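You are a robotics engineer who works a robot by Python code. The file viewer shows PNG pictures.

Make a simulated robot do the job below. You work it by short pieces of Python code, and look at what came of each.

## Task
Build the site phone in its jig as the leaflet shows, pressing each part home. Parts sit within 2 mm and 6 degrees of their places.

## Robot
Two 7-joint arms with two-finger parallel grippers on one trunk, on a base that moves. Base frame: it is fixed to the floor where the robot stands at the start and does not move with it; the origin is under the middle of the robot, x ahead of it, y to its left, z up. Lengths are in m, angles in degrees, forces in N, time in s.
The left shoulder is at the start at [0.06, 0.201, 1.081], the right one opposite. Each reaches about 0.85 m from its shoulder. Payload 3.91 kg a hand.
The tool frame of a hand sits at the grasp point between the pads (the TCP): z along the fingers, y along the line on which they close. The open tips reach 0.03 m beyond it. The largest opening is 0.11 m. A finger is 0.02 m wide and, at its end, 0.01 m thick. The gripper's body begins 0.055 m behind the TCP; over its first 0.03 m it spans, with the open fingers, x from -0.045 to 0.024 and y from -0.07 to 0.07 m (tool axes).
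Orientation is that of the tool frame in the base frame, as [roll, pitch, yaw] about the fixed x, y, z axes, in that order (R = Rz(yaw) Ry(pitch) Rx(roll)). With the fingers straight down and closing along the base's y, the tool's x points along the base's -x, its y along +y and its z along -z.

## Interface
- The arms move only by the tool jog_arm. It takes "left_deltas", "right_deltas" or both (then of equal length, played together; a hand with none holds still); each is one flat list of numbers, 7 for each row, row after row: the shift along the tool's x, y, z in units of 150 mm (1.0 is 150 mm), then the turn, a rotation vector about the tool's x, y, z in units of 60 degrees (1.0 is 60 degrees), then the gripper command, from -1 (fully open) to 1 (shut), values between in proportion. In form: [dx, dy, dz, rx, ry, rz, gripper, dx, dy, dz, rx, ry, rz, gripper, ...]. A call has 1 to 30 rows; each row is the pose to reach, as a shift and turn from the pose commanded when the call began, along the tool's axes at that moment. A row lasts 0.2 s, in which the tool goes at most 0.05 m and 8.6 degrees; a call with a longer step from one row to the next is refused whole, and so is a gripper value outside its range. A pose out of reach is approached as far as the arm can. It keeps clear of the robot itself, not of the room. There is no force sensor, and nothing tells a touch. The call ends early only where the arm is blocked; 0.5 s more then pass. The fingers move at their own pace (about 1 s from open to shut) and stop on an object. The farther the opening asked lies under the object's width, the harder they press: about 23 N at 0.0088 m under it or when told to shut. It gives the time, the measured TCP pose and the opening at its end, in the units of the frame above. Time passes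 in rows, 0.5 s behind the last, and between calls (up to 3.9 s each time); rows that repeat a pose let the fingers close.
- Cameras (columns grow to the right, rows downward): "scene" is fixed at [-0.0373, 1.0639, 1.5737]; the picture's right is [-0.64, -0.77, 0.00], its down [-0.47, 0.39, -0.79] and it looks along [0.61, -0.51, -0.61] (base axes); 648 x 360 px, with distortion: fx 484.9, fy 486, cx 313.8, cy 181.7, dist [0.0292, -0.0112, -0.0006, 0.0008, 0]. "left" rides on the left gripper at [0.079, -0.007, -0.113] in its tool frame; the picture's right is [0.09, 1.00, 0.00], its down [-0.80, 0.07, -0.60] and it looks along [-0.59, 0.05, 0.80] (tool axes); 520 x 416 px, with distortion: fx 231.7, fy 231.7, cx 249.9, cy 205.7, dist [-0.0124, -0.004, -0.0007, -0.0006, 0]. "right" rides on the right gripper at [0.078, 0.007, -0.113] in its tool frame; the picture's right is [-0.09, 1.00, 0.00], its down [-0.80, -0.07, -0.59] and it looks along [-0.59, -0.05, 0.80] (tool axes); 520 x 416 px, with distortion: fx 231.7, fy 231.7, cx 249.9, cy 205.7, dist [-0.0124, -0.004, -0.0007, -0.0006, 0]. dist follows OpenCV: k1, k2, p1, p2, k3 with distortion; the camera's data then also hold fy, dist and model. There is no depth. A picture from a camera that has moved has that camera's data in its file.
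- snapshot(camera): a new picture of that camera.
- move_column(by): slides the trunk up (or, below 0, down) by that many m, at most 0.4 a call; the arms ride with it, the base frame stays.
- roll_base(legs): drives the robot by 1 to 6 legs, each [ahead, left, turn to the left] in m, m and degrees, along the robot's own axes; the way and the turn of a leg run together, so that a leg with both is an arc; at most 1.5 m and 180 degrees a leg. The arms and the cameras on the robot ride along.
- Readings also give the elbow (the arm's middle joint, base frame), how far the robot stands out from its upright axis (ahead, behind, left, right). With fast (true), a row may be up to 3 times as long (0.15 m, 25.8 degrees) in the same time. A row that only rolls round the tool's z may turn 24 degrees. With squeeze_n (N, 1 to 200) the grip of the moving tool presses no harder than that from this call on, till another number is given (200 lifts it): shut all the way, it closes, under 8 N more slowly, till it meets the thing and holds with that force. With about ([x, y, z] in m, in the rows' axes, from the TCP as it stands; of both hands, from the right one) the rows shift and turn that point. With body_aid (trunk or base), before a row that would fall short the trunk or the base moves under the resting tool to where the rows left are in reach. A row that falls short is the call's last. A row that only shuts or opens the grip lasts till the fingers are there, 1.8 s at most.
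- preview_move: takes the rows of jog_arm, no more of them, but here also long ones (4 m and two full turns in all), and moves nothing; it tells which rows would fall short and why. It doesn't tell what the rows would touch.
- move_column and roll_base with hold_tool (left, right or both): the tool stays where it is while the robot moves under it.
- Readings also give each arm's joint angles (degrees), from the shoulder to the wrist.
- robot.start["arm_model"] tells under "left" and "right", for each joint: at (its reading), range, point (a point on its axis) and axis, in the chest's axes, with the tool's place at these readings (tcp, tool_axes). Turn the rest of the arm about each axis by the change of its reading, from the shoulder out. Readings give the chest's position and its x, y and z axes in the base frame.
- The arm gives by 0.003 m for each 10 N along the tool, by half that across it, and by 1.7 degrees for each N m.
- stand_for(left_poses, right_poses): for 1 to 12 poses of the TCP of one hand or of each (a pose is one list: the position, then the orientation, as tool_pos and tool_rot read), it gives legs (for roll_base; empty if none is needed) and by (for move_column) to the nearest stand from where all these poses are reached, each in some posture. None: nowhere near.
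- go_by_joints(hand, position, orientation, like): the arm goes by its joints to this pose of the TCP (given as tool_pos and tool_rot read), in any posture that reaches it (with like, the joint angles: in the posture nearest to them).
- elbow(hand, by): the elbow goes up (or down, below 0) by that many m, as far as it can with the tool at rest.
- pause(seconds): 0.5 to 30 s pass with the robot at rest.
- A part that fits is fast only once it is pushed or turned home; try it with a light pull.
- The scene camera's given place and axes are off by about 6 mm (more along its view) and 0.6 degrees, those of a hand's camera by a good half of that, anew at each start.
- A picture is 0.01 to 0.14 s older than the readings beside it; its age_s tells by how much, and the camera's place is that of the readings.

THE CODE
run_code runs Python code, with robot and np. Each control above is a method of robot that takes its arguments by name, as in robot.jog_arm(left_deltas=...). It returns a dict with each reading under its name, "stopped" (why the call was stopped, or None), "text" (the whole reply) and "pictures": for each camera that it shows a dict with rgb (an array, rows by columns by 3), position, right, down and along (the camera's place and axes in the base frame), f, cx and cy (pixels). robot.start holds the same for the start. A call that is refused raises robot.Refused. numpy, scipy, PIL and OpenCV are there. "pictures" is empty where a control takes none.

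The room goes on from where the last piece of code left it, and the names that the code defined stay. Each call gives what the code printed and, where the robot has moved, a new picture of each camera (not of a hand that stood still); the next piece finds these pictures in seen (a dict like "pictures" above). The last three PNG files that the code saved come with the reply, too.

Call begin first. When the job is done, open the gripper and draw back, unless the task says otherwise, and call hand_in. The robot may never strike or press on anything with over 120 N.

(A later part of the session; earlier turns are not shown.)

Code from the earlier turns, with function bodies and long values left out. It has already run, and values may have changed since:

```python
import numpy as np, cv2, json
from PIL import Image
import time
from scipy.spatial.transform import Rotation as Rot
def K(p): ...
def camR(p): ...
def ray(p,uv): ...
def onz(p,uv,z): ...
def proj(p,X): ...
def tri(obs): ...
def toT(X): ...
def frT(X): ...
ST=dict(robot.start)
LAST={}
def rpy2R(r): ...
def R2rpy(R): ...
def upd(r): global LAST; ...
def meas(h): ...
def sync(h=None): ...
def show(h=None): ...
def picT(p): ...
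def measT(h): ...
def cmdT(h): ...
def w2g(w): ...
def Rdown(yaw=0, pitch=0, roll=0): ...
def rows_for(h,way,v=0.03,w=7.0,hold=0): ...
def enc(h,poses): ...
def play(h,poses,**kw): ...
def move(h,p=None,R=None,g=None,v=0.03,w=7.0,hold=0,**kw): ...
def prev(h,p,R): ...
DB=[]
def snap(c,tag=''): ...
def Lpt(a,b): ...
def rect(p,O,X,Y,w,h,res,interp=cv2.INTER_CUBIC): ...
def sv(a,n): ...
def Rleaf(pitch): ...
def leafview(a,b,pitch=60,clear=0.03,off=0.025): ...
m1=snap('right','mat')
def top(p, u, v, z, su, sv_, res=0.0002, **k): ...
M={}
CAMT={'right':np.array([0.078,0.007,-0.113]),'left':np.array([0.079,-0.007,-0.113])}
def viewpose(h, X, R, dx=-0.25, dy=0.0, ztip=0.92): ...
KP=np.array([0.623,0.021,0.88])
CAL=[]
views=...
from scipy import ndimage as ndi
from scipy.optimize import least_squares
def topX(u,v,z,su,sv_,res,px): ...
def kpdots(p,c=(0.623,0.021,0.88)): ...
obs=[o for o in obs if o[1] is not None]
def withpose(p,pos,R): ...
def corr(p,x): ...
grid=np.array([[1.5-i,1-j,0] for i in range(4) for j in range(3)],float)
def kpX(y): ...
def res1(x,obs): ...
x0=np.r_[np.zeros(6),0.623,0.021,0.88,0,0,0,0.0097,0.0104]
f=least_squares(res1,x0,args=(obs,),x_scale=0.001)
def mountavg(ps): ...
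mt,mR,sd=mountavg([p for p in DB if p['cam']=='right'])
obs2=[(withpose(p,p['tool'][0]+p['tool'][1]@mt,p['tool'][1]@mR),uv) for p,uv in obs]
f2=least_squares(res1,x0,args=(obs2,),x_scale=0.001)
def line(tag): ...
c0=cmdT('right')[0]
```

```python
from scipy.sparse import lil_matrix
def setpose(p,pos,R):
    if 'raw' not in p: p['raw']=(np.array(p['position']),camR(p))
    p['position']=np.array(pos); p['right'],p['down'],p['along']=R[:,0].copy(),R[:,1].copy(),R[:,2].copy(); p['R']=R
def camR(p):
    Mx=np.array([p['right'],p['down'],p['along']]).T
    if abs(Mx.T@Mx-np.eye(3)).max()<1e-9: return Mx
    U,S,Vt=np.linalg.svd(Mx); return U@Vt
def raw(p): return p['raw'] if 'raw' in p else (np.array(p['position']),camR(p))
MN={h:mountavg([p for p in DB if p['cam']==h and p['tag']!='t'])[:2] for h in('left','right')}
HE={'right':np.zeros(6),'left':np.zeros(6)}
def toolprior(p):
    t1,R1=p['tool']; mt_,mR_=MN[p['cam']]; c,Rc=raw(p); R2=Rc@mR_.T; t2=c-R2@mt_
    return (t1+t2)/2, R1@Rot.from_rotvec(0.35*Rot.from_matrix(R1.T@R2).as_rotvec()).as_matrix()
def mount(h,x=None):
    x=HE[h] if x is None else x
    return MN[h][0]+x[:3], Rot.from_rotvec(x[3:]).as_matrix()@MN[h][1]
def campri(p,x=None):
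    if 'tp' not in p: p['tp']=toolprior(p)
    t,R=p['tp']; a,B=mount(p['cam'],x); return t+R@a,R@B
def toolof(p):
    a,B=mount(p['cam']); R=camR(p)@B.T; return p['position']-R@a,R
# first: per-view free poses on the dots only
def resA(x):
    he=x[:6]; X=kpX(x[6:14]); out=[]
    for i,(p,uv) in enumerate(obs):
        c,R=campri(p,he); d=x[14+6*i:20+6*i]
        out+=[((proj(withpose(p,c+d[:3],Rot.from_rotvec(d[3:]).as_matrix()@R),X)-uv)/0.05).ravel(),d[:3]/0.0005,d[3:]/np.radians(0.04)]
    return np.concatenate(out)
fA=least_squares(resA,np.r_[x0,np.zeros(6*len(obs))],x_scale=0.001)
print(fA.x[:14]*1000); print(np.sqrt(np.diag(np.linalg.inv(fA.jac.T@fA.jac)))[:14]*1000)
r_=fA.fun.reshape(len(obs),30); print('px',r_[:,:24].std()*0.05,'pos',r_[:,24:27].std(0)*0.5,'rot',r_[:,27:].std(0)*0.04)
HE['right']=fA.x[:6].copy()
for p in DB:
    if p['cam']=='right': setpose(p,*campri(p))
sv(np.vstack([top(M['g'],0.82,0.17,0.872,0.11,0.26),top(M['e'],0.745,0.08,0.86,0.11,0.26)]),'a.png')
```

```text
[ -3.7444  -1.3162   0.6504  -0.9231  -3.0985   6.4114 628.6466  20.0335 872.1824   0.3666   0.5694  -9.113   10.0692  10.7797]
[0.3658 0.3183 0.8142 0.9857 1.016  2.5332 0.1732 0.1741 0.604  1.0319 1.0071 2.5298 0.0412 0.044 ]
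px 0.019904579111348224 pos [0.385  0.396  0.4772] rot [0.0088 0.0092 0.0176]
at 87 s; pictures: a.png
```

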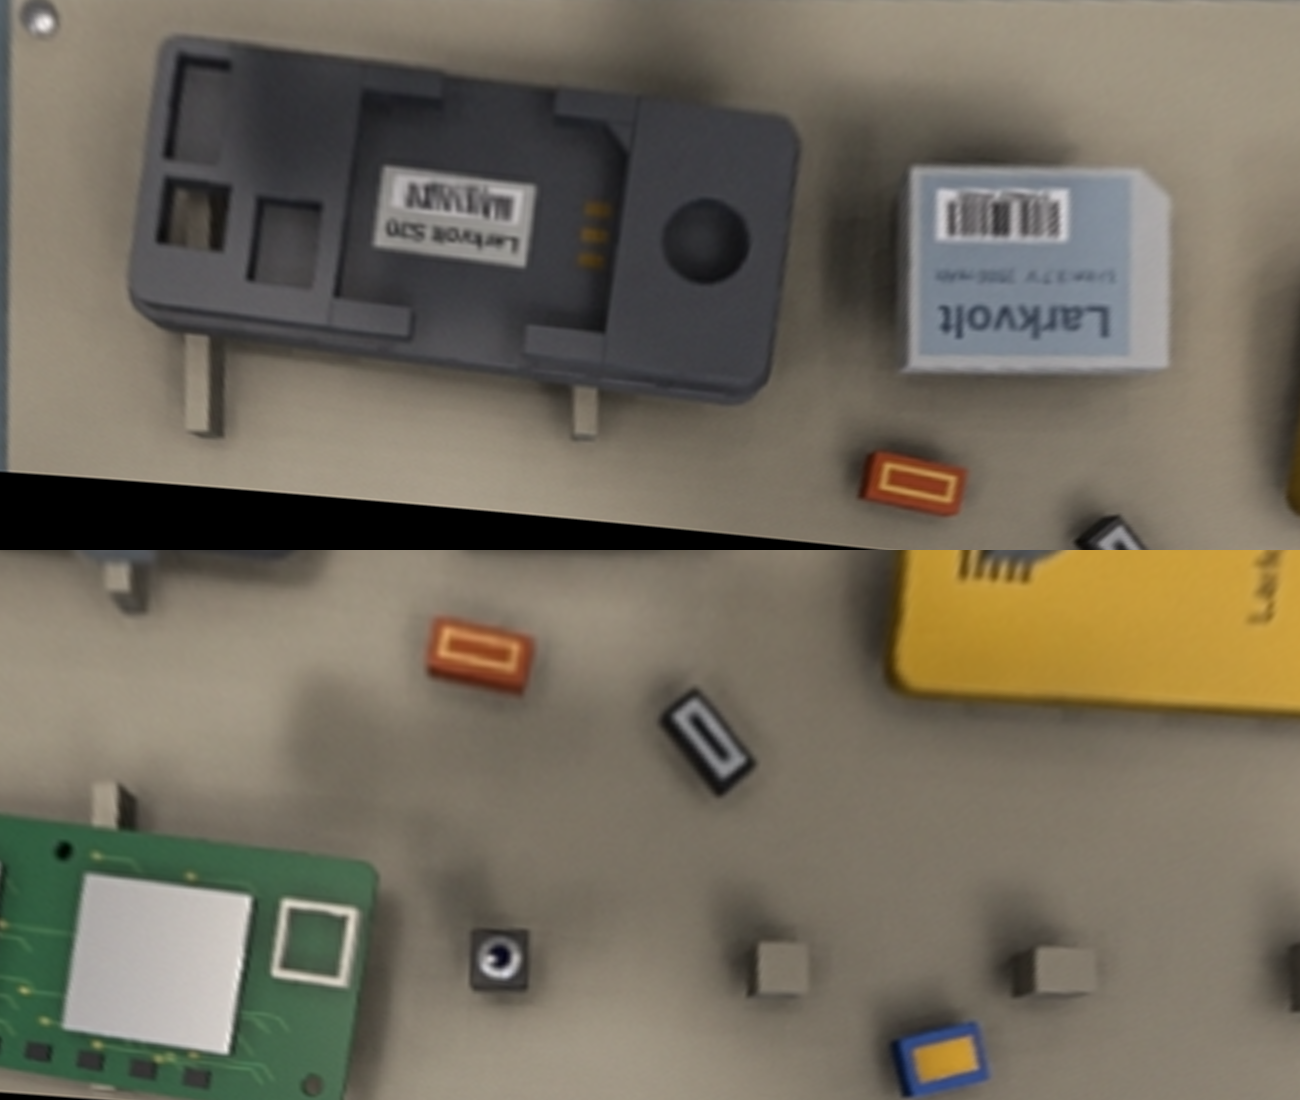

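```python
def settle(t=0.5): upd(robot.pause(seconds=t))
def shot(h,tag=''):
    settle(0.6); p=snap(h,tag); setpose(p,*campri(p)); return p
def tour(h,views,tag,ztip=0.915):
    out=[]
    for (X,y,pi,ro,dx,dy) in views:
        R=Rdown(y,pi,ro); p=viewpose(h,np.array(X),R,dx,dy,ztip)
        t=prev(h,p,R)
        if 'every row' not in t: print(X,y,pi,ro,t[:300]); continue
        if not move(h,p,R,v=0.025): break
        out.append(shot(h,tag))
    return out
move('left',[0.52,0.70,1.06],Rdown(0,0))
SH=(0.63,0.21,0.87); PC=(0.715,0.2,0.865); JG=(0.67,0.445,0.872)
V1=tour('right',[(SH,0,0,0,-0.25,0),(SH,0,25,0,-0.25,0),(SH,70,10,0,-0.25,0),(PC,70,25,0,-0.25,0),(PC,-60,15,0,-0.25,0),(SH,-80,10,0,-0.25,0),((0.67,0.32,0.86),-40,5,0,-0.25,0),((0.66,0.33,0.86),0,5,0,-0.25,0),((0.66,0.33,0.86),40,10,0,-0.25,0)],'mat')
V2=tour('right',[(JG,60,10,0,-0.25,0),(JG,90,15,0,-0.25,0),(JG,30,25,0,-0.25,0),(JG,0,25,0,-0.25,0),(JG,0,0,0,-0.25,0),(JG,0,0,0,-0.5,0),(JG,-40,5,0,-0.25,0),(JG,-80,5,0,-0.3,0),(JG,0,5,15,-0.25,0)],'jig')
show('right'); print(len(V1),len(V2))
sv(np.vstack([np.hstack([top(V2[min(i*3+j,len(V2)-1)],0.668,0.445,0.87,0.13,0.2,res=0.0004) for j in range(3)]) for i in range(3)]),'a.png')
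sv(np.vstack([np.hstack([top(V1[min(i*3+j,len(V1)-1)],0.67,0.2,0.87,0.17,0.2,res=0.0004) for j in range(3)]) for i in range(3)]),'b.png')
```

```text
right T [0.6889 0.4126 0.9627] rpyT [165.    5.  179.9] w 0.11 q [-35.9, 54.9, 0.7, 79.2, -10.4, 45.4, 41.7] cmd-meas mm [-0.   1.7 -1.2]
9 9
at 135 s; pictures: scene, right, left, a.png, b.png
```

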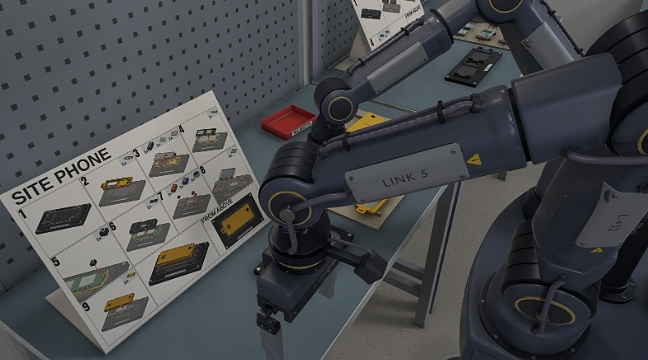

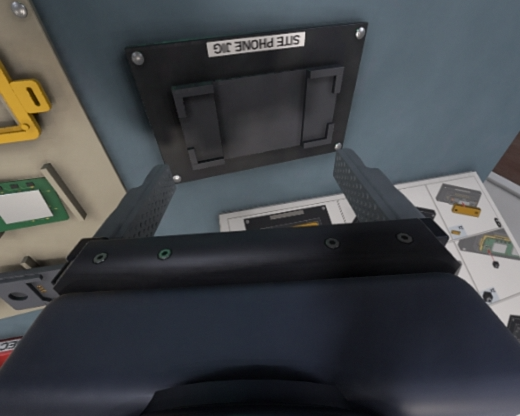

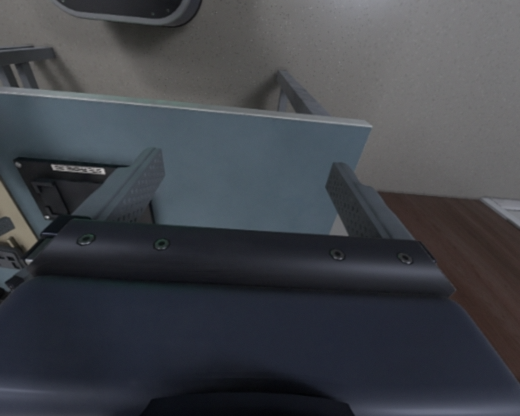

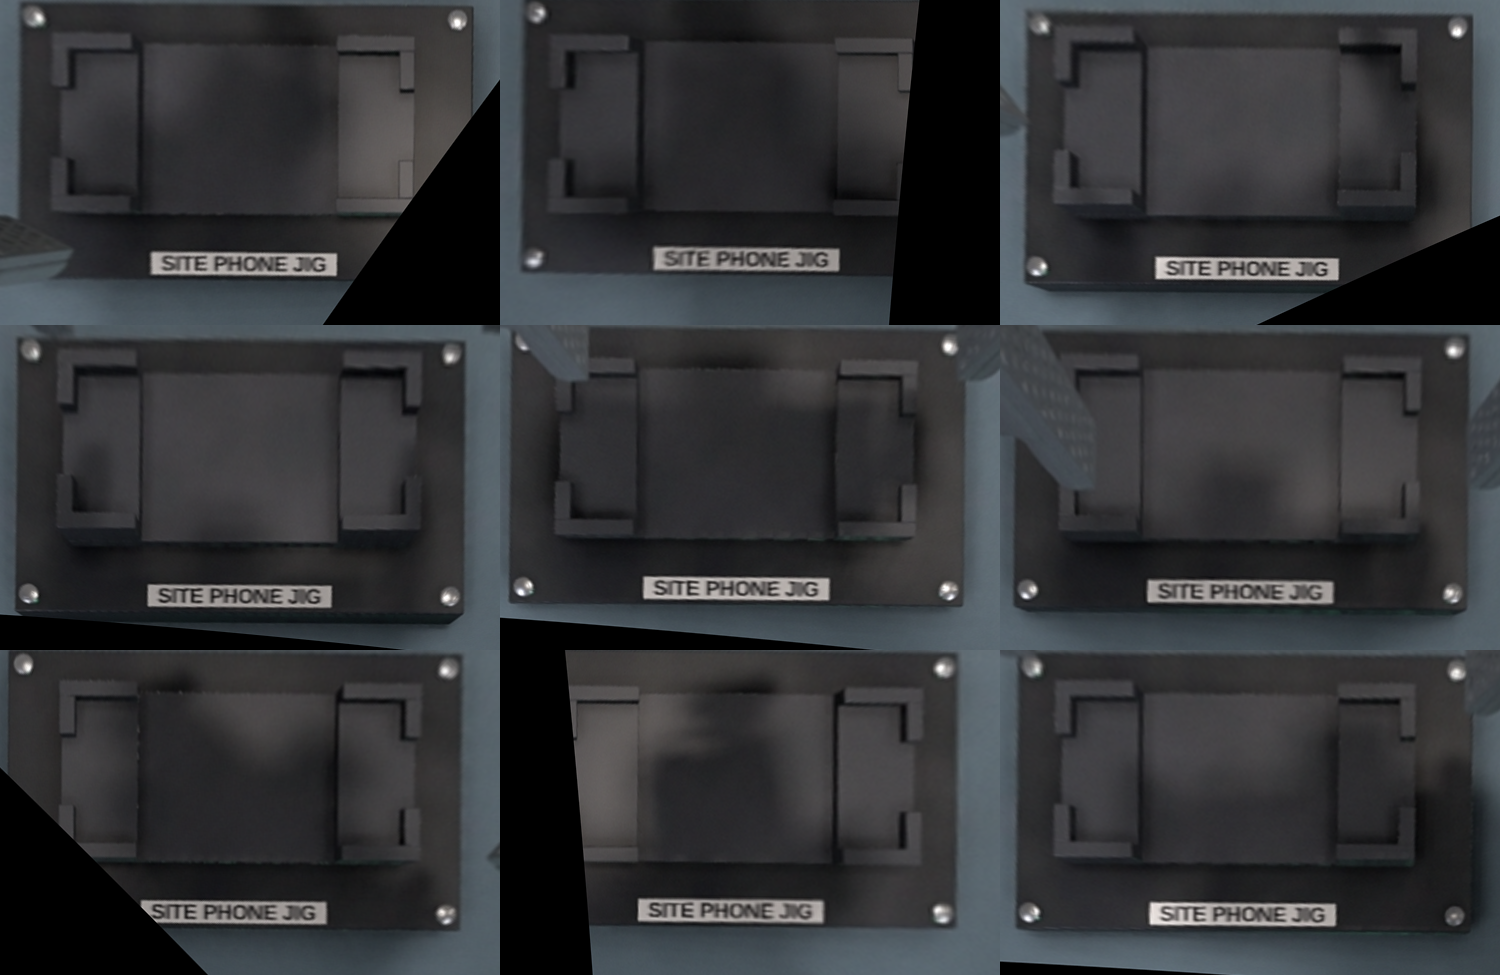

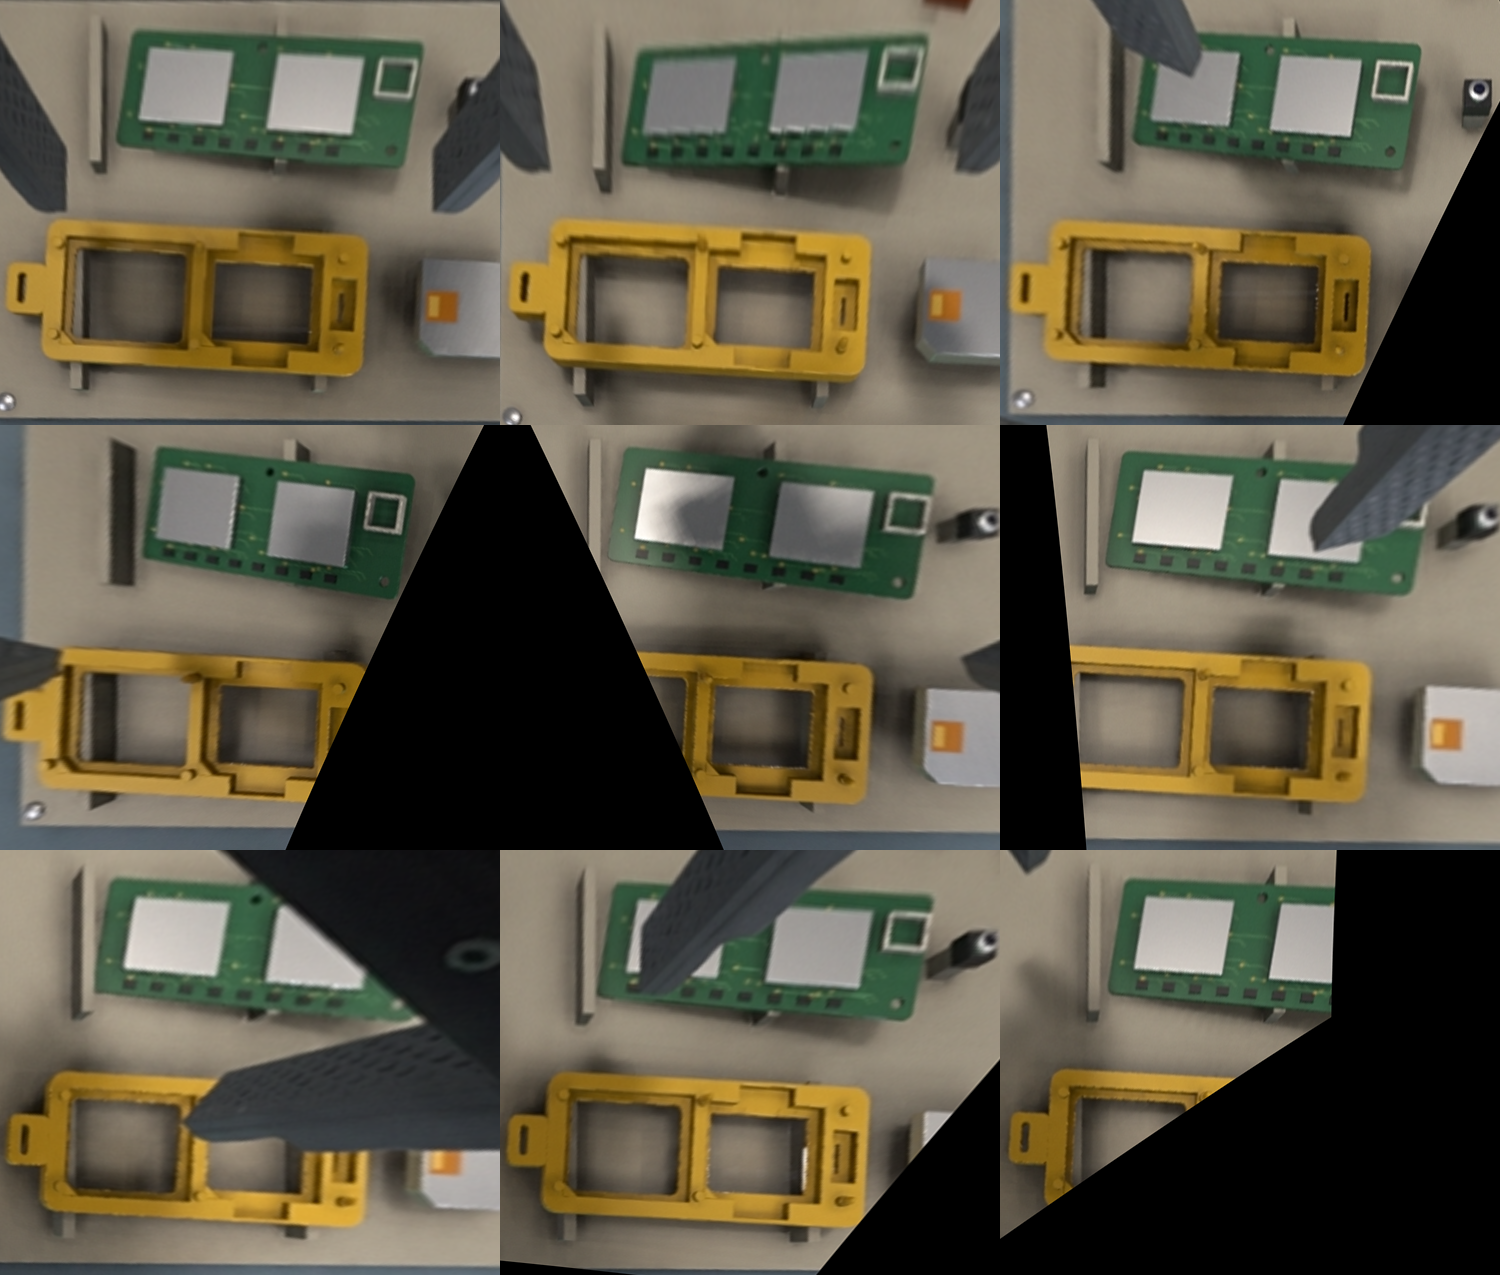

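```python
import scipy.sparse as sp
def gmask(p):
    if 'mask' in p: return p['mask']
    m=np.full((416,520),255,np.uint8); h=p['cam']; a,B=mount(h); q=withpose(p,a,B); w=p['w']
    body={'right':[(45,288),(72,236),(95,233),(410,215),(440,213),(464,268),(520,320),(520,416),(0,416),(0,345)],'left':[(16,262),(50,211),(90,212),(425,236),(460,292),(520,380),(520,416),(0,416),(0,295)]}[h]
    cv2.fillPoly(m,[np.array(body,np.int32)],0)
    for sg in(-1,1):
        pts=[[x,sg*(w/2+t),z] for x in(-0.015,0.014) for (t,z) in((-0.004,0.034),(0.012,0.034),(-0.004,-0.055),(0.028,-0.02),(0.03,-0.055))]
        uv=proj(q,pts); cv2.fillConvexPoly(m,cv2.convexHull(uv.astype(np.int32)),0)
    for pts in p.get('held',[]):
        uv=proj(q,pts); cv2.fillConvexPoly(m,cv2.convexHull(uv.astype(np.int32)),0)
    m[:2]=0;m[:,:2]=0;m[:,-2:]=0
    p['mask']=m; return m
def fimg(p):
    if 'f32' not in p: p['f32']=p['rgb'].astype(np.float32)
    return p['f32']
def basis(n):
    n=np.array(n,float)/np.linalg.norm(n); a=np.array([0,-1.,0]); a=a-n*(a@n); a/=np.linalg.norm(a); return a,np.cross(a,n)
def patch(p,X,n,k,res,chk=None):
    a,b=basis(n); g=np.arange(-k,k+1)*res
    Pw=X+g[None,:,None]*a+g[:,None,None]*b
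    uv=proj(p,Pw.reshape(-1,3)).reshape(2*k+1,2*k+1,2).astype(np.float32)
    c=0 if chk is None else k-chk
    e=uv[c:2*k+1-c,c:2*k+1-c].reshape(-1,2)
    if e[:,0].min()<1 or e[:,0].max()>518 or e[:,1].min()<1 or e[:,1].max()>414: return None
    if gmask(p)[e[:,1].round().astype(int),e[:,0].round().astype(int)].min()==0: return None
    return cv2.remap(fimg(p),uv[...,0],uv[...,1],cv2.INTER_CUBIC,borderMode=cv2.BORDER_REPLICATE)
RES=0.0003
def visible(p,X,n,maxang=58,maxd=0.33):
    d=p['position']-X; D=np.linalg.norm(d)
    return D<maxd and d@n/D>np.cos(np.radians(maxang)) and -(d@p['along'])/D>0.5
def templ(L):
    p=DB[L['ref']]; d=ray(p,L['uv']); X=p['position']+d*((L['X']-p['position'])@L['n'])/(d@L['n'])
    return patch(p,X,L['n'],L['k'],RES)
def match(L,p,sr=7,T=None):
    if not visible(p,L['X'],L['n']): return None
    T=L['T'] if T is None else T
    I=patch(p,L['X'],L['n'],L['k']+sr,RES,chk=L['k']+1)
    if I is None: return None
    C=cv2.matchTemplate(I,T,cv2.TM_CCOEFF_NORMED); j,i=np.unravel_index(C.argmax(),C.shape)
    if min(i,j)==0 or max(i,j)==2*sr: return None
    c=C[j-1:j+2,i-1:i+2].astype(float)
    g=np.array([c[1,2]-c[1,0],c[2,1]-c[0,1]])/2; hxy=(c[2,2]-c[2,0]-c[0,2]+c[0,0])/4
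    H=-np.array([[c[1,2]-2*c[1,1]+c[1,0],hxy],[hxy,c[2,1]-2*c[1,1]+c[0,1]]]); ev=np.linalg.eigvalsh(H)
    if ev[0]<0.004: return None
    d=np.linalg.solve(H,g)
    if abs(d).max()>1: return None
    a,b=basis(L['n']); Y=L['X']+(i-sr+d[0])*RES*a+(j-sr+d[1])*RES*b
    return proj(p,Y),float(c[1,1]),float(np.clip(0.35*np.sqrt(max(1-c[1,1],0.01)/ev[0])*0.5,0.06,1.0))
def newLM(ref,views,zr=(0.85,0.89),box=None,k=12,nmax=150,minv=4,existing=(),n=(0,0,1.),mind=0.005,q=0.01,plane=None):
    g=cv2.GaussianBlur(fimg(ref).mean(2),(0,0),0.8); g=np.log(g+30)
    cs=cv2.goodFeaturesToTrack(g,nmax,q,7,mask=cv2.erode(gmask(ref),np.ones((13,13),np.uint8)),blockSize=5)
    out=[]; n=np.array(n,float); ex_=[L['X'] for L in existing]
    for uv in cs.reshape(-1,2):
        d=ray(ref,uv); o=ref['position']; best=None
        ts=[(z-o[2])/d[2] for z in np.arange(zr[0],zr[1],0.002)] if plane is None else [((plane-o)@n+e)/(d@n) for e in np.arange(-0.012,0.0121,0.002)]
        Xm=o+d*ts[len(ts)//2]
        if not visible(ref,Xm,n,45,0.26): continue
        if box is not None and not(box[0]<Xm[0]<box[1] and box[2]<Xm[1]<box[3]): continue
        vs=[p for p in views if p is not ref and visible(p,Xm,n) and patch(p,Xm,n,3,0.0015) is not None]
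        if len(vs)<minv-1: continue
        vs=vs[::max(1,len(vs)//7)]
        for t in ts:
            X=o+d*t; T=patch(ref,X,n,k//2,2*RES)
            if T is None: break
            sc_=[]
            for p in vs:
                I=patch(p,X,n,k//2+1,2*RES)
                if I is not None: sc_.append(cv2.matchTemplate(I,T,cv2.TM_CCOEFF_NORMED).max())
            if len(sc_)>=minv-1 and (best is None or np.mean(sc_)>best[0]): best=(np.mean(sc_),X)
        if best is None or best[0]<0.85: continue
        if ex_ and np.linalg.norm(np.array(ex_)-best[1],axis=1).min()<mind: continue
        L=dict(ref=ref['id'],uv=uv.astype(float),X=best[1],n=n,k=k,obs={}); L['T']=templ(L)
        if L['T'] is None: continue
        out.append(L); ex_.append(L['X'])
    return out
def track(Ls,views,sr=7,minc=0.88):
    for L in Ls:
        T=templ(L)
        if T is not None: L['T']=T
        for p in views:
            if p['id']==L['ref']: L['obs'][p['id']]=(L['uv'],1.0,0.1); continue
            m=match(L,p,sr)
            if m is not None and m[1]>minc: L['obs'][p['id']]=m
            else: L['obs'].pop(p['id'],None)
def projJ(p,X):
    R=camR(p); D=X-p['position']; Xc=D@R; uv=proj(p,X); z=Xc[:,2]
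    Jp=np.zeros((len(X),2,3)); Jp[:,0,0]=Jp[:,1,1]=p['f']/z; Jp[:,0,2]=-p['f']*Xc[:,0]/z**2; Jp[:,1,2]=-p['f']*Xc[:,1]/z**2
    JX=Jp@R.T; S=np.zeros((len(X),3,3)); S[:,0,1]=-D[:,2];S[:,0,2]=D[:,1];S[:,1,0]=D[:,2];S[:,1,2]=-D[:,0];S[:,2,0]=-D[:,1];S[:,2,1]=D[:,0]
    return uv,JX,np.concatenate([-JX,JX@S],2)
SP,SR=0.00045,np.radians(0.035)
def prires(p,x=None):
    c,R=campri(p,x); return np.r_[(p['position']-c)/SP,Rot.from_matrix(camR(p)@R.T).as_rotvec()/SR]
def BA(Ls,views,free=None,hes=(),iters=5,fixL=False,verbose=True):
    free=views if free is None else free; fi={p['id']:i for i,p in enumerate(free)}; nv=len(free); nl=len(Ls); N=6*nv+3*nl+6*len(hes)
    for it in range(iters):
        H=np.zeros((N,N)); b=np.zeros(N); allr=[]
        for p in views:
            js=[j for j,L in enumerate(Ls) if p['id'] in L['obs']]; i=fi.get(p['id'])
            if js:
                uv,JX,JC=projJ(p,np.array([Ls[j]['X'] for j in js])); o=[Ls[j]['obs'][p['id']] for j in js]
                r=uv-np.array([a[0] for a in o]); sg=np.array([a[2] for a in o]); e=np.linalg.norm(r,axis=1); allr+=list(e)
                w=1/sg**2/(1+(e/sg/(2 if it>0 else 8))**2)
                for m,j in enumerate(js):
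                    Ls[j].setdefault('err',{})[p['id']]=e[m]
                    sl=slice(6*nv+3*j,6*nv+3*j+3); fx=fixL or Ls[j].get('fixed')
                    if not fx: H[sl,sl]+=w[m]*JX[m].T@JX[m]; b[sl]-=w[m]*JX[m].T@r[m]
                    if i is not None:
                        si=slice(6*i,6*i+6); H[si,si]+=w[m]*JC[m].T@JC[m]; b[si]-=w[m]*JC[m].T@r[m]
                        if not fx: x=w[m]*JC[m].T@JX[m]; H[si,sl]+=x; H[sl,si]+=x.T
            if i is not None:
                r=prires(p); J=np.zeros((6,N)); J[:,6*i:6*i+6]=np.diag([1/SP]*3+[1/SR]*3)
                if p['cam'] in hes:
                    k0=6*nv+3*nl+6*hes.index(p['cam'])
                    for k in range(6): J[:,k0+k]=(prires(p,HE[p['cam']]+np.eye(6)[k]*1e-5)-r)/1e-5
                nz=np.nonzero(abs(J).sum(0))[0]; H[np.ix_(nz,nz)]+=J[:,nz].T@J[:,nz]; b[nz]-=J[:,nz].T@r
        H+=np.eye(N)*1e3; d=np.linalg.solve(H,b)
        for p in free:
            x=d[6*fi[p['id']]:][:6]; setpose(p,p['position']+x[:3],Rot.from_rotvec(x[3:]).as_matrix()@camR(p))
        for j,L in enumerate(Ls): L['X']=L['X']+d[6*nv+3*j:][:3]
        for k,h in enumerate(hes): HE[h]=HE[h]+d[6*nv+3*nl+6*k:][:6]
    if verbose:
        pr=np.array([prires(p) for p in free]) if free else np.zeros((1,6))
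        print('n',nl,'obs',len(allr),'median px',np.round(np.median(allr),3),'prior pos mm',pr[:,:3].std(0)*SP*1000,'rot deg',np.degrees(pr[:,3:].std(0)*SR))
        if hes:
            C=np.sqrt(np.diag(np.linalg.inv(H)))
            for k,h in enumerate(hes): print(h,HE[h]*1000,C[6*nv+3*nl+6*k:][:6]*1000)
VR=[p for p in DB if p['cam']=='right' and p['tag']!='t']
t0=time.time(); LM=[]
for ref in [M['b'],M['e'],M['g'],M['f'],M['d'],M['a'],m1,V1[7],V2[4],V2[8]]:
    LM+=newLM(ref,VR,existing=LM,box=(0.5,0.9,-0.16,0.56)); print(len(LM),time.time()-t0)
```

```text
42 25.915691137313843
72 50.82442903518677
85 65.67828583717346
99 78.76238179206848
101 93.3626561164856
129 128.13725662231445
142 165.3838062286377
159 202.71491527557373
177 227.64868760108948
186 247.28751158714294
at 135 s; pictures: none, as the robot has not moved
```

```python
t0=time.time()
for it in range(3):
    track(LM,VR,sr=7 if it==0 else 4)
    LM=[L for L in LM if len(L['obs'])>=4]
    BA(LM,VR,hes=('right',),iters=4)
    LM=[L for L in LM if np.median([L['err'][i] for i in L['obs']])<(0.4 if it==0 else 0.22)]
    print(time.time()-t0)
print([(p['id'],sum(p['id'] in L['obs'] for L in LM)) for p in VR])
print(np.round(np.array([prires(p) for p in VR])*np.r_[[SP*1000]*3,[np.degrees(SR)]*3],2))
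```

```text
n 136 obs 1432 median px 0.11 prior pos mm [0.3909 0.447  0.418 ] rot deg [0.0165 0.0116 0.0302]
right [-3.6927 -0.8859  0.4511  0.8827 -3.1449  6.4858] [0.1439 0.12   0.3757 0.3276 0.4119 0.3874]
9.339352130889893
n 128 obs 1391 median px 0.101 prior pos mm [0.3933 0.4424 0.4225] rot deg [0.0166 0.0119 0.0299]
right [-3.7227 -0.8571  0.4656  1.0081 -3.0008  6.5971] [0.1434 0.1194 0.3757 0.3228 0.4083 0.3861]
14.56162166595459
n 98 obs 1124 median px 0.075 prior pos mm [0.3974 0.4445 0.4095] rot deg [0.0155 0.011  0.0278]
right [-3.7468 -0.8438  0.4188  1.1087 -2.8342  6.5214] [0.1472 0.1209 0.3774 0.3357 0.4403 0.3904]
19.247851610183716
[(12, 37), (13, 45), (14, 40), (15, 32), (16, 14), (17, 22), (18, 15), (19, 11), (20, 38), (21, 19), (22, 23), (23, 28), (24, 29), (25, 31), (26, 23), (27, 28), (28, 20), (29, 23), (30, 18), (31, 24), (32, 25), (33, 19), (34, 20), (35, 20), (36, 35), (56, 43), (57, 29), (58, 29), (59, 22), (60, 29), (61, 25), (62, 13), (63, 35), (64, 27), (65, 25), (66, 23), (67, 26), (68, 27), (69, 34), (70, 29), (71, 17), (72, 19), (73, 33)]
[[-0.48 -0.62 -0.22 -0.02  0.01  0.07]
 [-0.08  0.09 -0.19 -0.02  0.01 -0.02]
 [ 0.27 -0.23 -0.42  0.03 -0.02 -0.02]
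 [ 0.27 -0.36  0.75  0.02 -0.02  0.  ]
 [ 0.4  -0.01  0.22  0.   -0.02  0.02]
 [-0.02 -0.39  0.19 -0.01 -0.02 -0.  ]
 [ 0.43 -0.21 -0.23 -0.03 -0.   -0.02]
 [-0.43  0.8  -0.36  0.03  0.01 -0.02]
 [-0.77  0.18 -0.58  0.01  0.02  0.02]
 [-0.09 -0.29  0.16  0.    0.   -0.  ]
 [ 0.14 -0.15  0.54 -0.03 -0.    0.03]
 [ 0.66  0.68 -0.3   0.01  0.    0.02]
 [-0.26  0.39 -0.22  0.02  0.01  0.04]
 [ 0.31 -0.03 -0.66  0.01 -0.01 -0.04]
 [ 0.61  0.08  0.28  0.01  0.    0.04]
 [-0.09 -0.89  0.21 -0.    0.01  0.01]
 [-0.82 -0.33  0.1  -0.02  0.    0.01]
 [ 0.32  0.22  1.05  0.02 -0.01  0.02]
 [ 0.05  0.05 -0.65  0.    0.01 -0.01]
 [ 0.56  0.45 -0.22  0.01 -0.01  0.03]
 [-0.07 -0.17 -0.32 -0.   -0.01 -0.  ]
 [-0.27 -0.48  0.51 -0.02  0.01 -0.02]
 [-0.21  0.93  0.14  0.01  0.02  0.03]
 [-0.6   0.45 -0.72  0.01  0.01 -0.01]
 [ 0.21  0.6   0.02 -0.02  0.01 -0.02]
 [-0.5  -0.76  0.12  0.01  0.01 -0.09]
 [-0.17  0.39  0.29  0.02 -0.   -0.01]
 [-0.46  0.45  0.69  0.02 -0.01 -0.04]
 [ 0.43 -0.35  0.08 -0.03 -0.    0.  ]
 [ 0.55  0.39  0.1  -0.    0.    0.01]
 [ 0.01 -0.46 -0.5  -0.01  0.02  0.02]
 [ 0.16 -0.23  0.42 -0.01 -0.01 -0.01]
 [ 0.46 -0.53  0.19  0.   -0.02 -0.06]
 [-0.27  0.27 -0.47 -0.    0.01  0.01]
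 [ 0.64 -0.15 -0.38 -0.01 -0.01 -0.  ]
 [ 0.33 -0.11 -0.5  -0.01 -0.01  0.  ]
 [-0.57  0.4   0.62  0.01  0.01 -0.  ]
 [-0.2   0.47 -0.01  0.01  0.   -0.03]
 [ 0.24 -0.77 -0.22 -0.    0.01  0.01]
 [-0.24  0.73  0.04  0.01  0.    0.01]
 [-0.44 -0.32 -0.07 -0.01  0.01  0.02]
 [ 0.29 -0.08  0.4  -0.   -0.01  0.01]
 [-0.31 -0.12  0.13 -0.01 -0.01  0.01]]
at 135 s; pictures: none, as the robot has not moved
```

```python
from PIL import ImageDraw
def fuse(views,O,X,Y,w,h,res,maxang=45,pw=2,maxd=0.27):
    a,b=np.meshgrid(np.arange(int(round(w/res)))*res,np.arange(int(round(h/res)))*res); Pw=O+a.reshape(-1,1)*X+b.reshape(-1,1)*Y
    n=np.cross(Y,X); acc=np.zeros(a.shape+(3,)); W=np.zeros(a.shape)+1e-12
    for p in views:
        D=p['position']-Pw; dist=np.linalg.norm(D,axis=1); c=D@n/dist; ok=(c>np.cos(np.radians(maxang)))&(dist<maxd)&(-(D@p['along'])/dist>0.5)
        if not ok.any(): continue
        uv=proj(p,Pw).reshape(a.shape+(2,)).astype(np.float32)
        if 'soft' not in p: p['soft']=np.clip(cv2.distanceTransform(gmask(p),cv2.DIST_L2,3)/10,0,1)
        m=cv2.remap(p['soft'],uv[...,0],uv[...,1],cv2.INTER_LINEAR)
        wt=m*(ok*(c-np.cos(np.radians(maxang)))*(0.17/dist)**(2*pw)).reshape(a.shape)
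        acc+=wt[...,None]*cv2.remap(fimg(p),uv[...,0],uv[...,1],cv2.INTER_CUBIC); W+=wt
    return acc/W[...,None]
def ftop(views,u,v,z,su,sv_,res=0.0002,**k):
    return fuse(views,np.array([u+su/2,v+sv_/2,z]),np.array([0,-1.,0]),np.array([-1.,0,0]),sv_,su,res,**k)
def toppx(X,u,v,su,sv_,res): return ((v+sv_/2-X[1])/res,(u+su/2-X[0])/res)
im=Image.fromarray(np.clip(ftop(VR,0.73,0.21,0.866,0.34,0.72,0.0004,maxang=35),0,255).astype(np.uint8)); dr=ImageDraw.Draw(im)
for L in LM:
    x,y=toppx(L['X'],0.73,0.21,0.34,0.72,0.0004); dr.ellipse([x-2,y-2,x+2,y+2],fill='red'); dr.text((x+3,y),'%.1f'%((L['X'][2]-0.85)*1000),fill='cyan')
im.save('a.png')
```

```text
at 135 s; pictures: a.png
```

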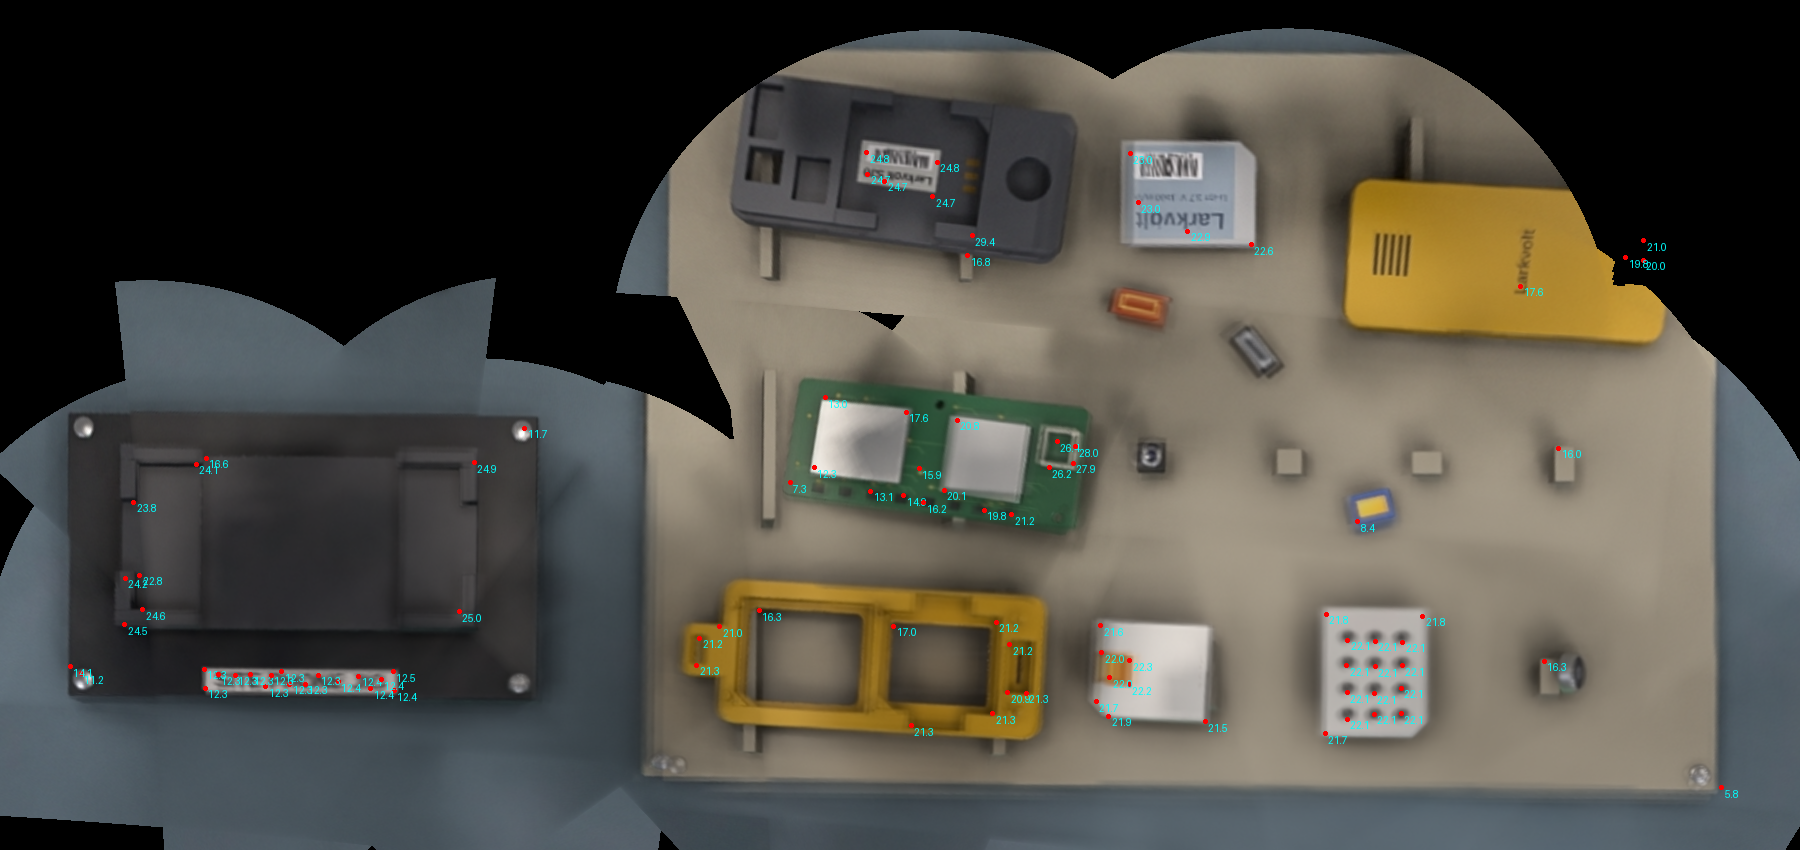

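```python
R0P=np.array([[0,1,0],[-1,0,0],[0,0,1.]])
def Fr(u,v,z,yaw=0,rx=0,ry=0):
    # mm, z above 0.85 ; X=-v (phone top), Y=+u
    F=np.eye(4); F[:3,:3]=Rot.from_euler('z',yaw,degrees=True).as_matrix()@R0P@Rot.from_euler('xy',[rx,ry],degrees=True).as_matrix(); F[:3,3]=[u/1000,v/1000,0.85+z/1000]; return F
def W(F,P): return np.array(P,float)/1000@F[:3,:3].T+F[:3,3]
def Lc(F,X): return (np.array(X)-F[:3,3])@F[:3,:3]*1000
def Fs(F):
    e=Rot.from_matrix(R0P.T@F[:3,:3]).as_euler('xyz',degrees=True)
    return 'u %.2f v %.2f z %.2f yaw %.2f rx %.2f ry %.2f'%(F[0,3]*1000,F[1,3]*1000,(F[2,3]-0.85)*1000,e[2],e[0],e[1])
def Fm(F,x=0,y=0,z=0,yaw=0,rx=0,ry=0):
    D=np.eye(4); D[:3,:3]=Rot.from_euler('xyz',[rx,ry,yaw],degrees=True).as_matrix(); D[:3,3]=np.array([x,y,z])/1000; return F@D
def look(views,F,z,xr,yr,ppm=10,name=None,gain=1,gam=1,step=5,segs=None,**k):
    O=W(F,[xr[0],yr[1],z]); im=fuse(views,O,F[:3,0],-F[:3,1],(xr[1]-xr[0])/1000,(yr[1]-yr[0])/1000,0.001/ppm,**k)
    im=Image.fromarray(np.clip(255*(np.clip(im*gain,0,None)/255)**gam,0,255).astype(np.uint8)); dr=ImageDraw.Draw(im)
    xs=[x for x in range(int(xr[0]),int(xr[1])+1) if x%step==0]; ys=[y for y in range(int(yr[0]),int(yr[1])+1) if y%step==0]
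    for x in xs:
        dr.text(((x-xr[0])*ppm-5,1),str(x),fill='cyan')
        for y in ys:
            a,b=(x-xr[0])*ppm,(yr[1]-y)*ppm; dr.line([a-1,b,a+1,b],fill='cyan'); dr.line([a,b-1,a,b+1],fill='cyan')
    for y in ys: dr.text((1,(yr[1]-y)*ppm-5),str(y),fill='cyan')
    for sg in (segs or []):
        dr.line([((q[0]-xr[0])*ppm,(yr[1]-q[1])*ppm) for q in sg],fill='red')
    if name: im.save(name)
    return np.array(im)
FJ=Fr(684,450,0,-0.5); FS=Fr(636,217,21.3,-3.3)
look(VR,FJ,24.5,(-80,80),(-45,45),name='a.png',gain=2.5,maxang=40)
look(VR,FS,0,(-85,75),(-38,38),name='b.png',maxang=35)
look(VR,FS,-3.5,(-85,75),(-38,38),name='c.png',maxang=35)
```

```text
at 135 s; pictures: a.png, b.png, c.png
```

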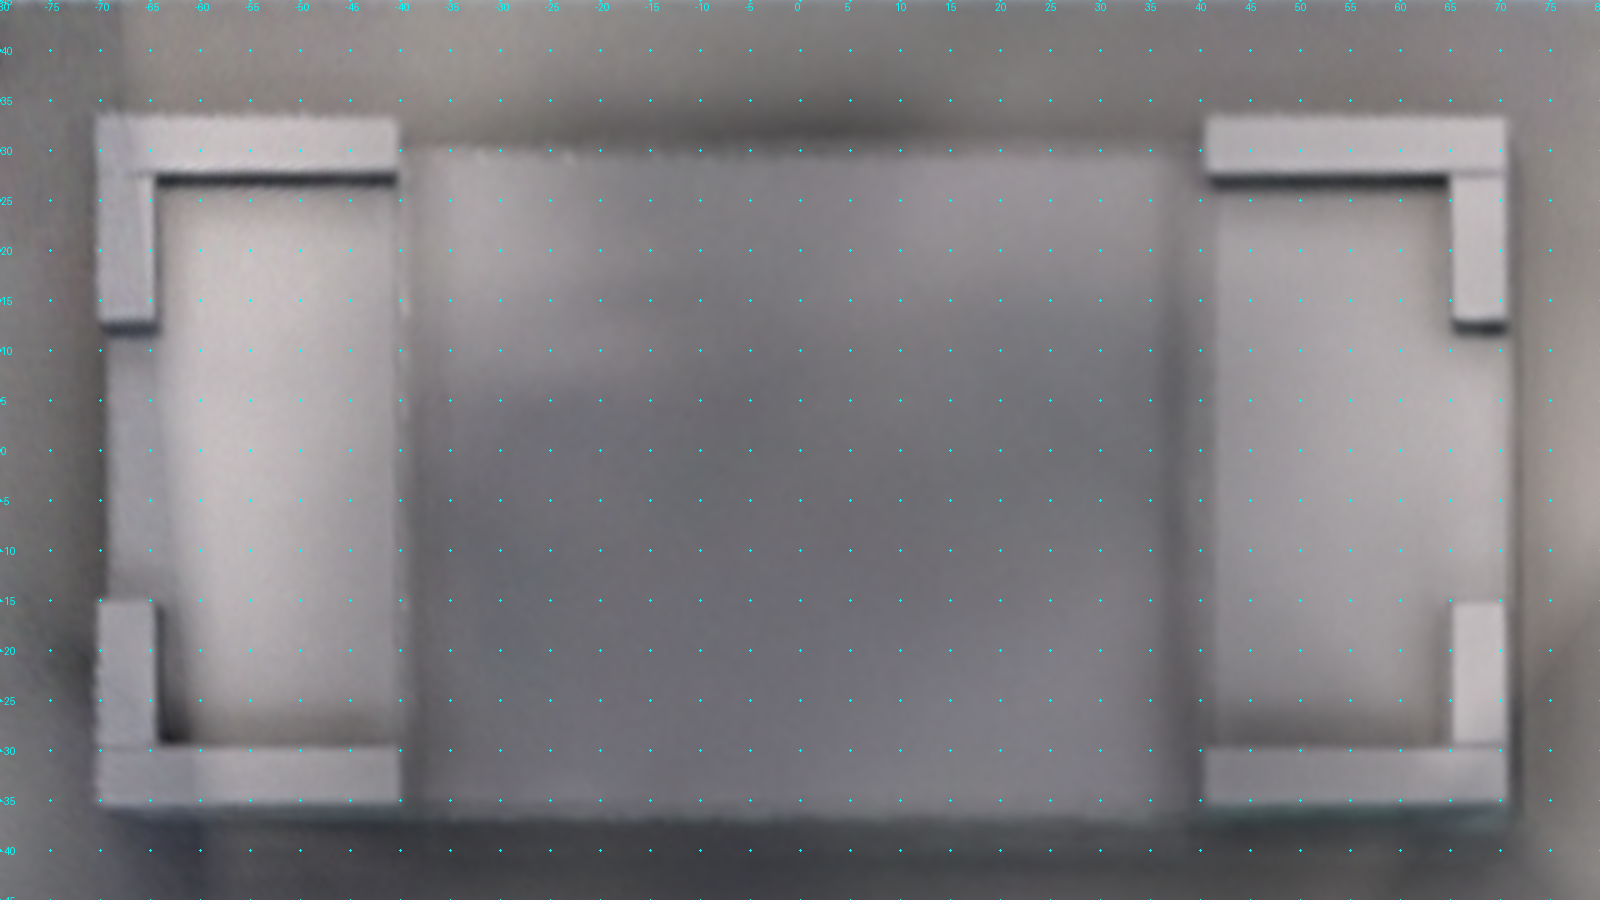

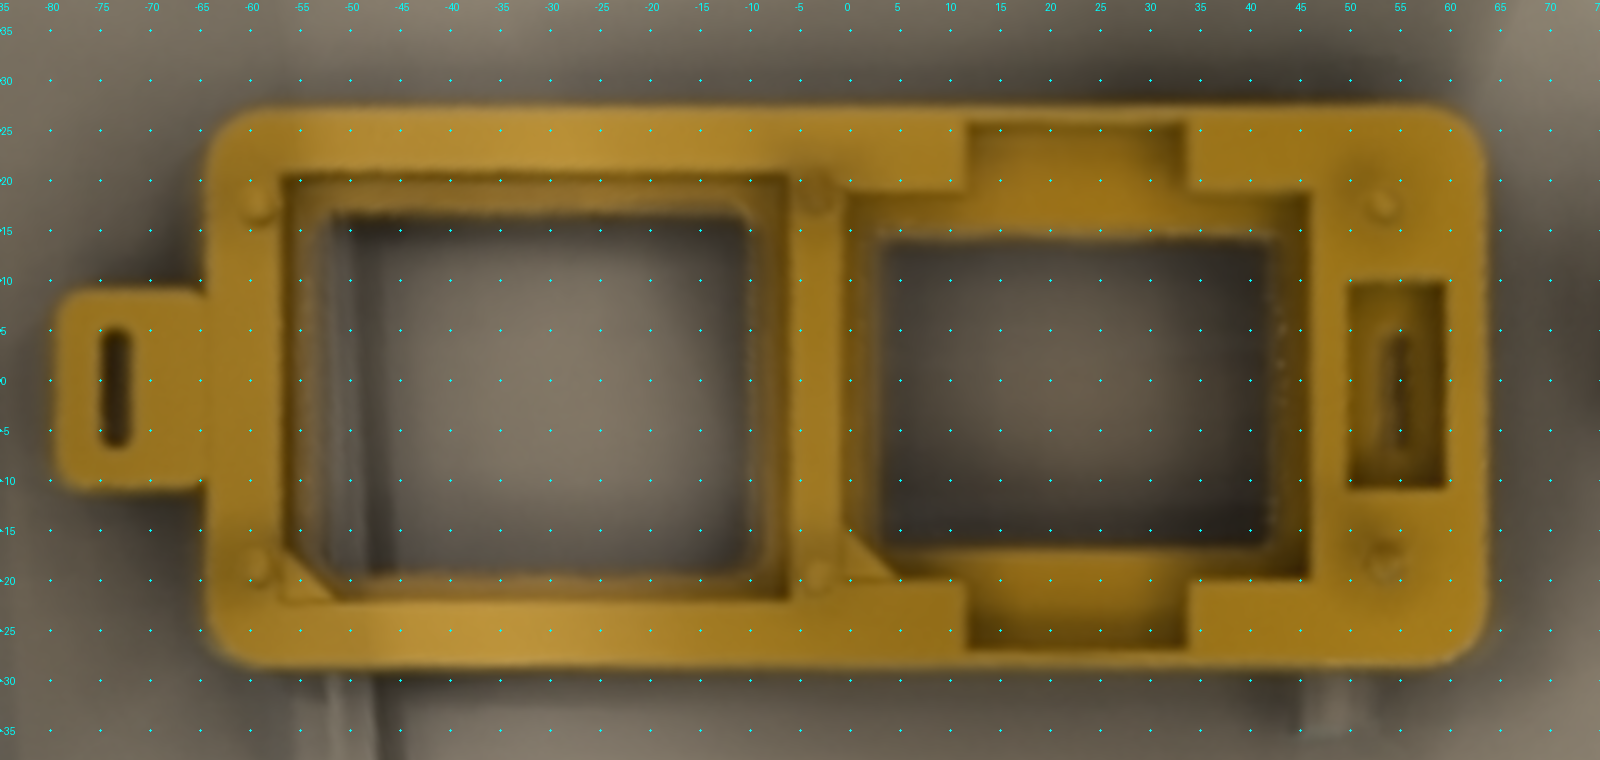

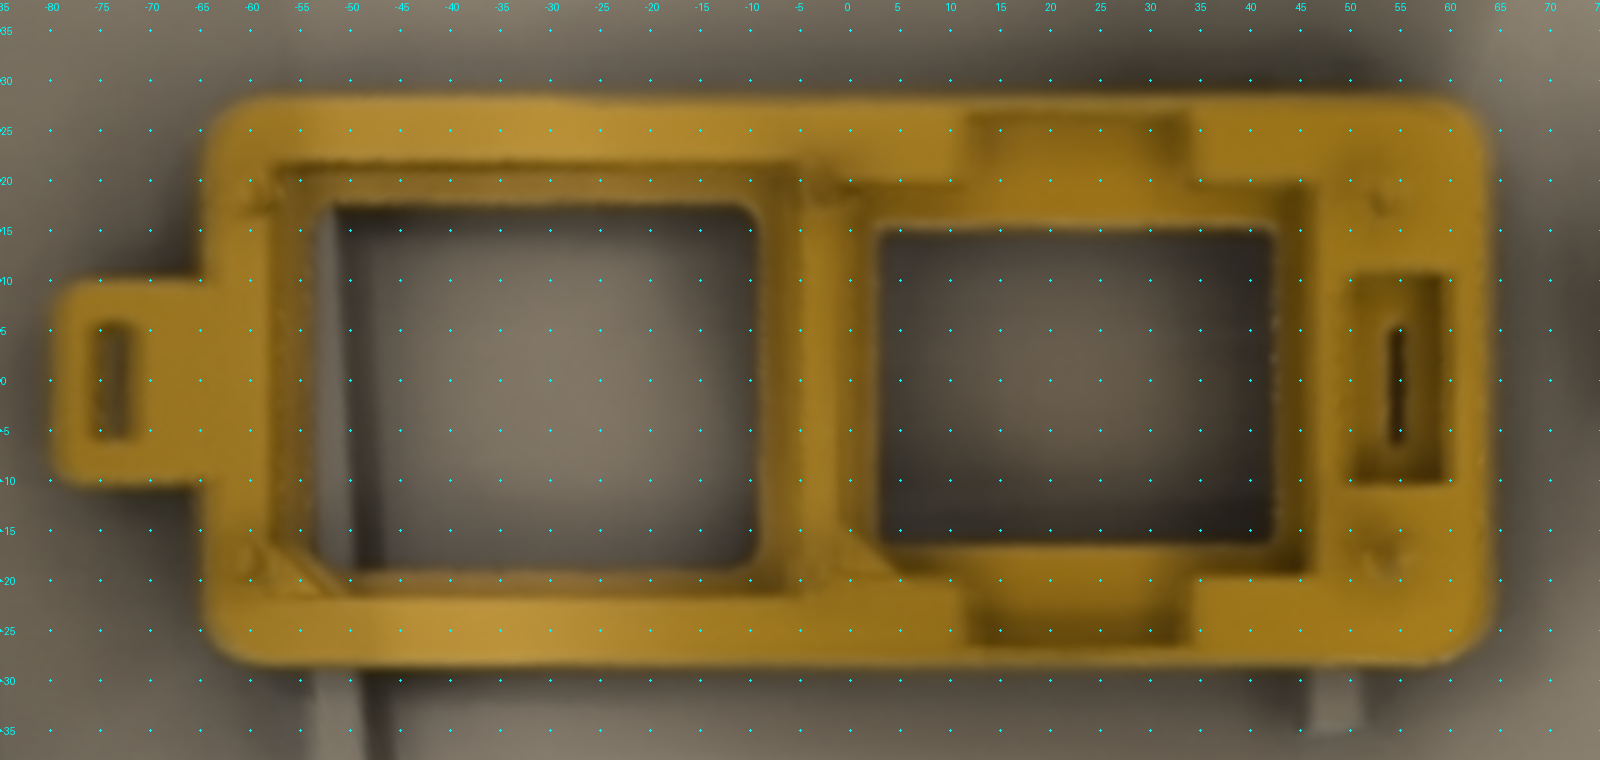

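```python
move('right',[0.66,0.02,1.02],Rdown(0,0))
move('left',[0.66,0.52,1.0],Rdown(0,0))
VL=tour('left',[(JG,0,0,0,-0.25,0),(JG,0,25,0,-0.25,0),(JG,-45,10,0,-0.25,0),(JG,-90,10,0,-0.25,0),(JG,-90,30,0,-0.25,0),(JG,45,5,0,-0.3,0),(JG,80,10,0,-0.25,0),((0.66,0.33,0.86),40,10,0,-0.25,0),((0.66,0.33,0.86),0,5,15,-0.25,0),((0.66,0.33,0.86),-40,-8,0,-0.35,0),((0.66,0.27,0.86),-70,20,0,-0.25,0),((0.66,0.27,0.86),0,10,-15,-0.25,0),((0.72,0.25,0.86),0,10,0,-0.25,0),((0.79,0.25,0.87),-20,20,0,-0.25,0)],'L')
move('left',[0.62,0.50,1.0],Rdown(0,0))
print(len(VL))
for it,sr in enumerate([24,7,4]):
    track(LM,VL,sr=sr,minc=0.88)
    if it==0:
        print([sum(p['id'] in L['obs'] for L in LM) for p in VL])
    BA(LM,VL,hes=('left',),iters=6,fixL=True)
print([sum(p['id'] in L['obs'] for L in LM) for p in VL])
print(np.round(np.array([prires(p) for p in VL])*np.r_[[SP*1000]*3,[np.degrees(SR)]*3],2))
```

```text
14
[20, 0, 5, 19, 13, 26, 1, 20, 16, 6, 17, 18, 16, 0]
n 98 obs 177 median px 0.137 prior pos mm [0.2545 0.4301 0.3186] rot deg [0.0132 0.0088 0.0118]
left [-6.4059  3.2779  2.1858  0.3402 -2.2308  3.1882] [0.2061 0.1819 0.1554 0.6035 0.8106 0.302 ]
n 98 obs 318 median px 0.121 prior pos mm [0.2789 0.4611 0.3787] rot deg [0.0137 0.0106 0.013 ]
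left [-6.6147  3.319   2.1976  0.683  -1.4294  3.3893] [0.1638 0.145  0.1297 0.419  0.603  0.2218]
n 98 obs 317 median px 0.121 prior pos mm [0.2791 0.4616 0.379 ] rot deg [0.0134 0.0105 0.0129]
left [-6.6196  3.3134  2.1948  0.6599 -1.4025  3.398 ] [0.1636 0.1445 0.1295 0.4161 0.6016 0.2207]
[31, 28, 18, 19, 19, 26, 26, 21, 34, 11, 15, 33, 22, 14]
[[ 0.09 -0.08 -0.83 -0.04 -0.01 -0.01]
 [-0.13 -0.16 -0.35 -0.    0.01  0.02]
 [-0.02  0.53 -0.12  0.01  0.    0.01]
 [ 0.46  0.18  0.44 -0.   -0.01  0.  ]
 [ 0.22  1.06 -0.21  0.02 -0.    0.01]
 [ 0.86 -0.44 -0.38 -0.01 -0.02 -0.01]
 [ 0.11  0.47  0.06  0.01  0.   -0.01]
 [ 0.21 -0.54  0.36  0.01  0.02 -0.01]
 [-0.01  0.47  0.5   0.01  0.    0.04]
 [ 0.14 -0.62  0.25 -0.02 -0.    0.  ]
 [ 0.38  0.54 -0.02  0.   -0.01 -0.  ]
 [ 0.69  0.02 -0.59  0.01 -0.02  0.  ]
 [ 0.33 -0.1   0.14 -0.   -0.   -0.01]
 [-0.08 -0.1   0.16  0.    0.01 -0.  ]]
at 177 s; pictures: scene, right, left
```

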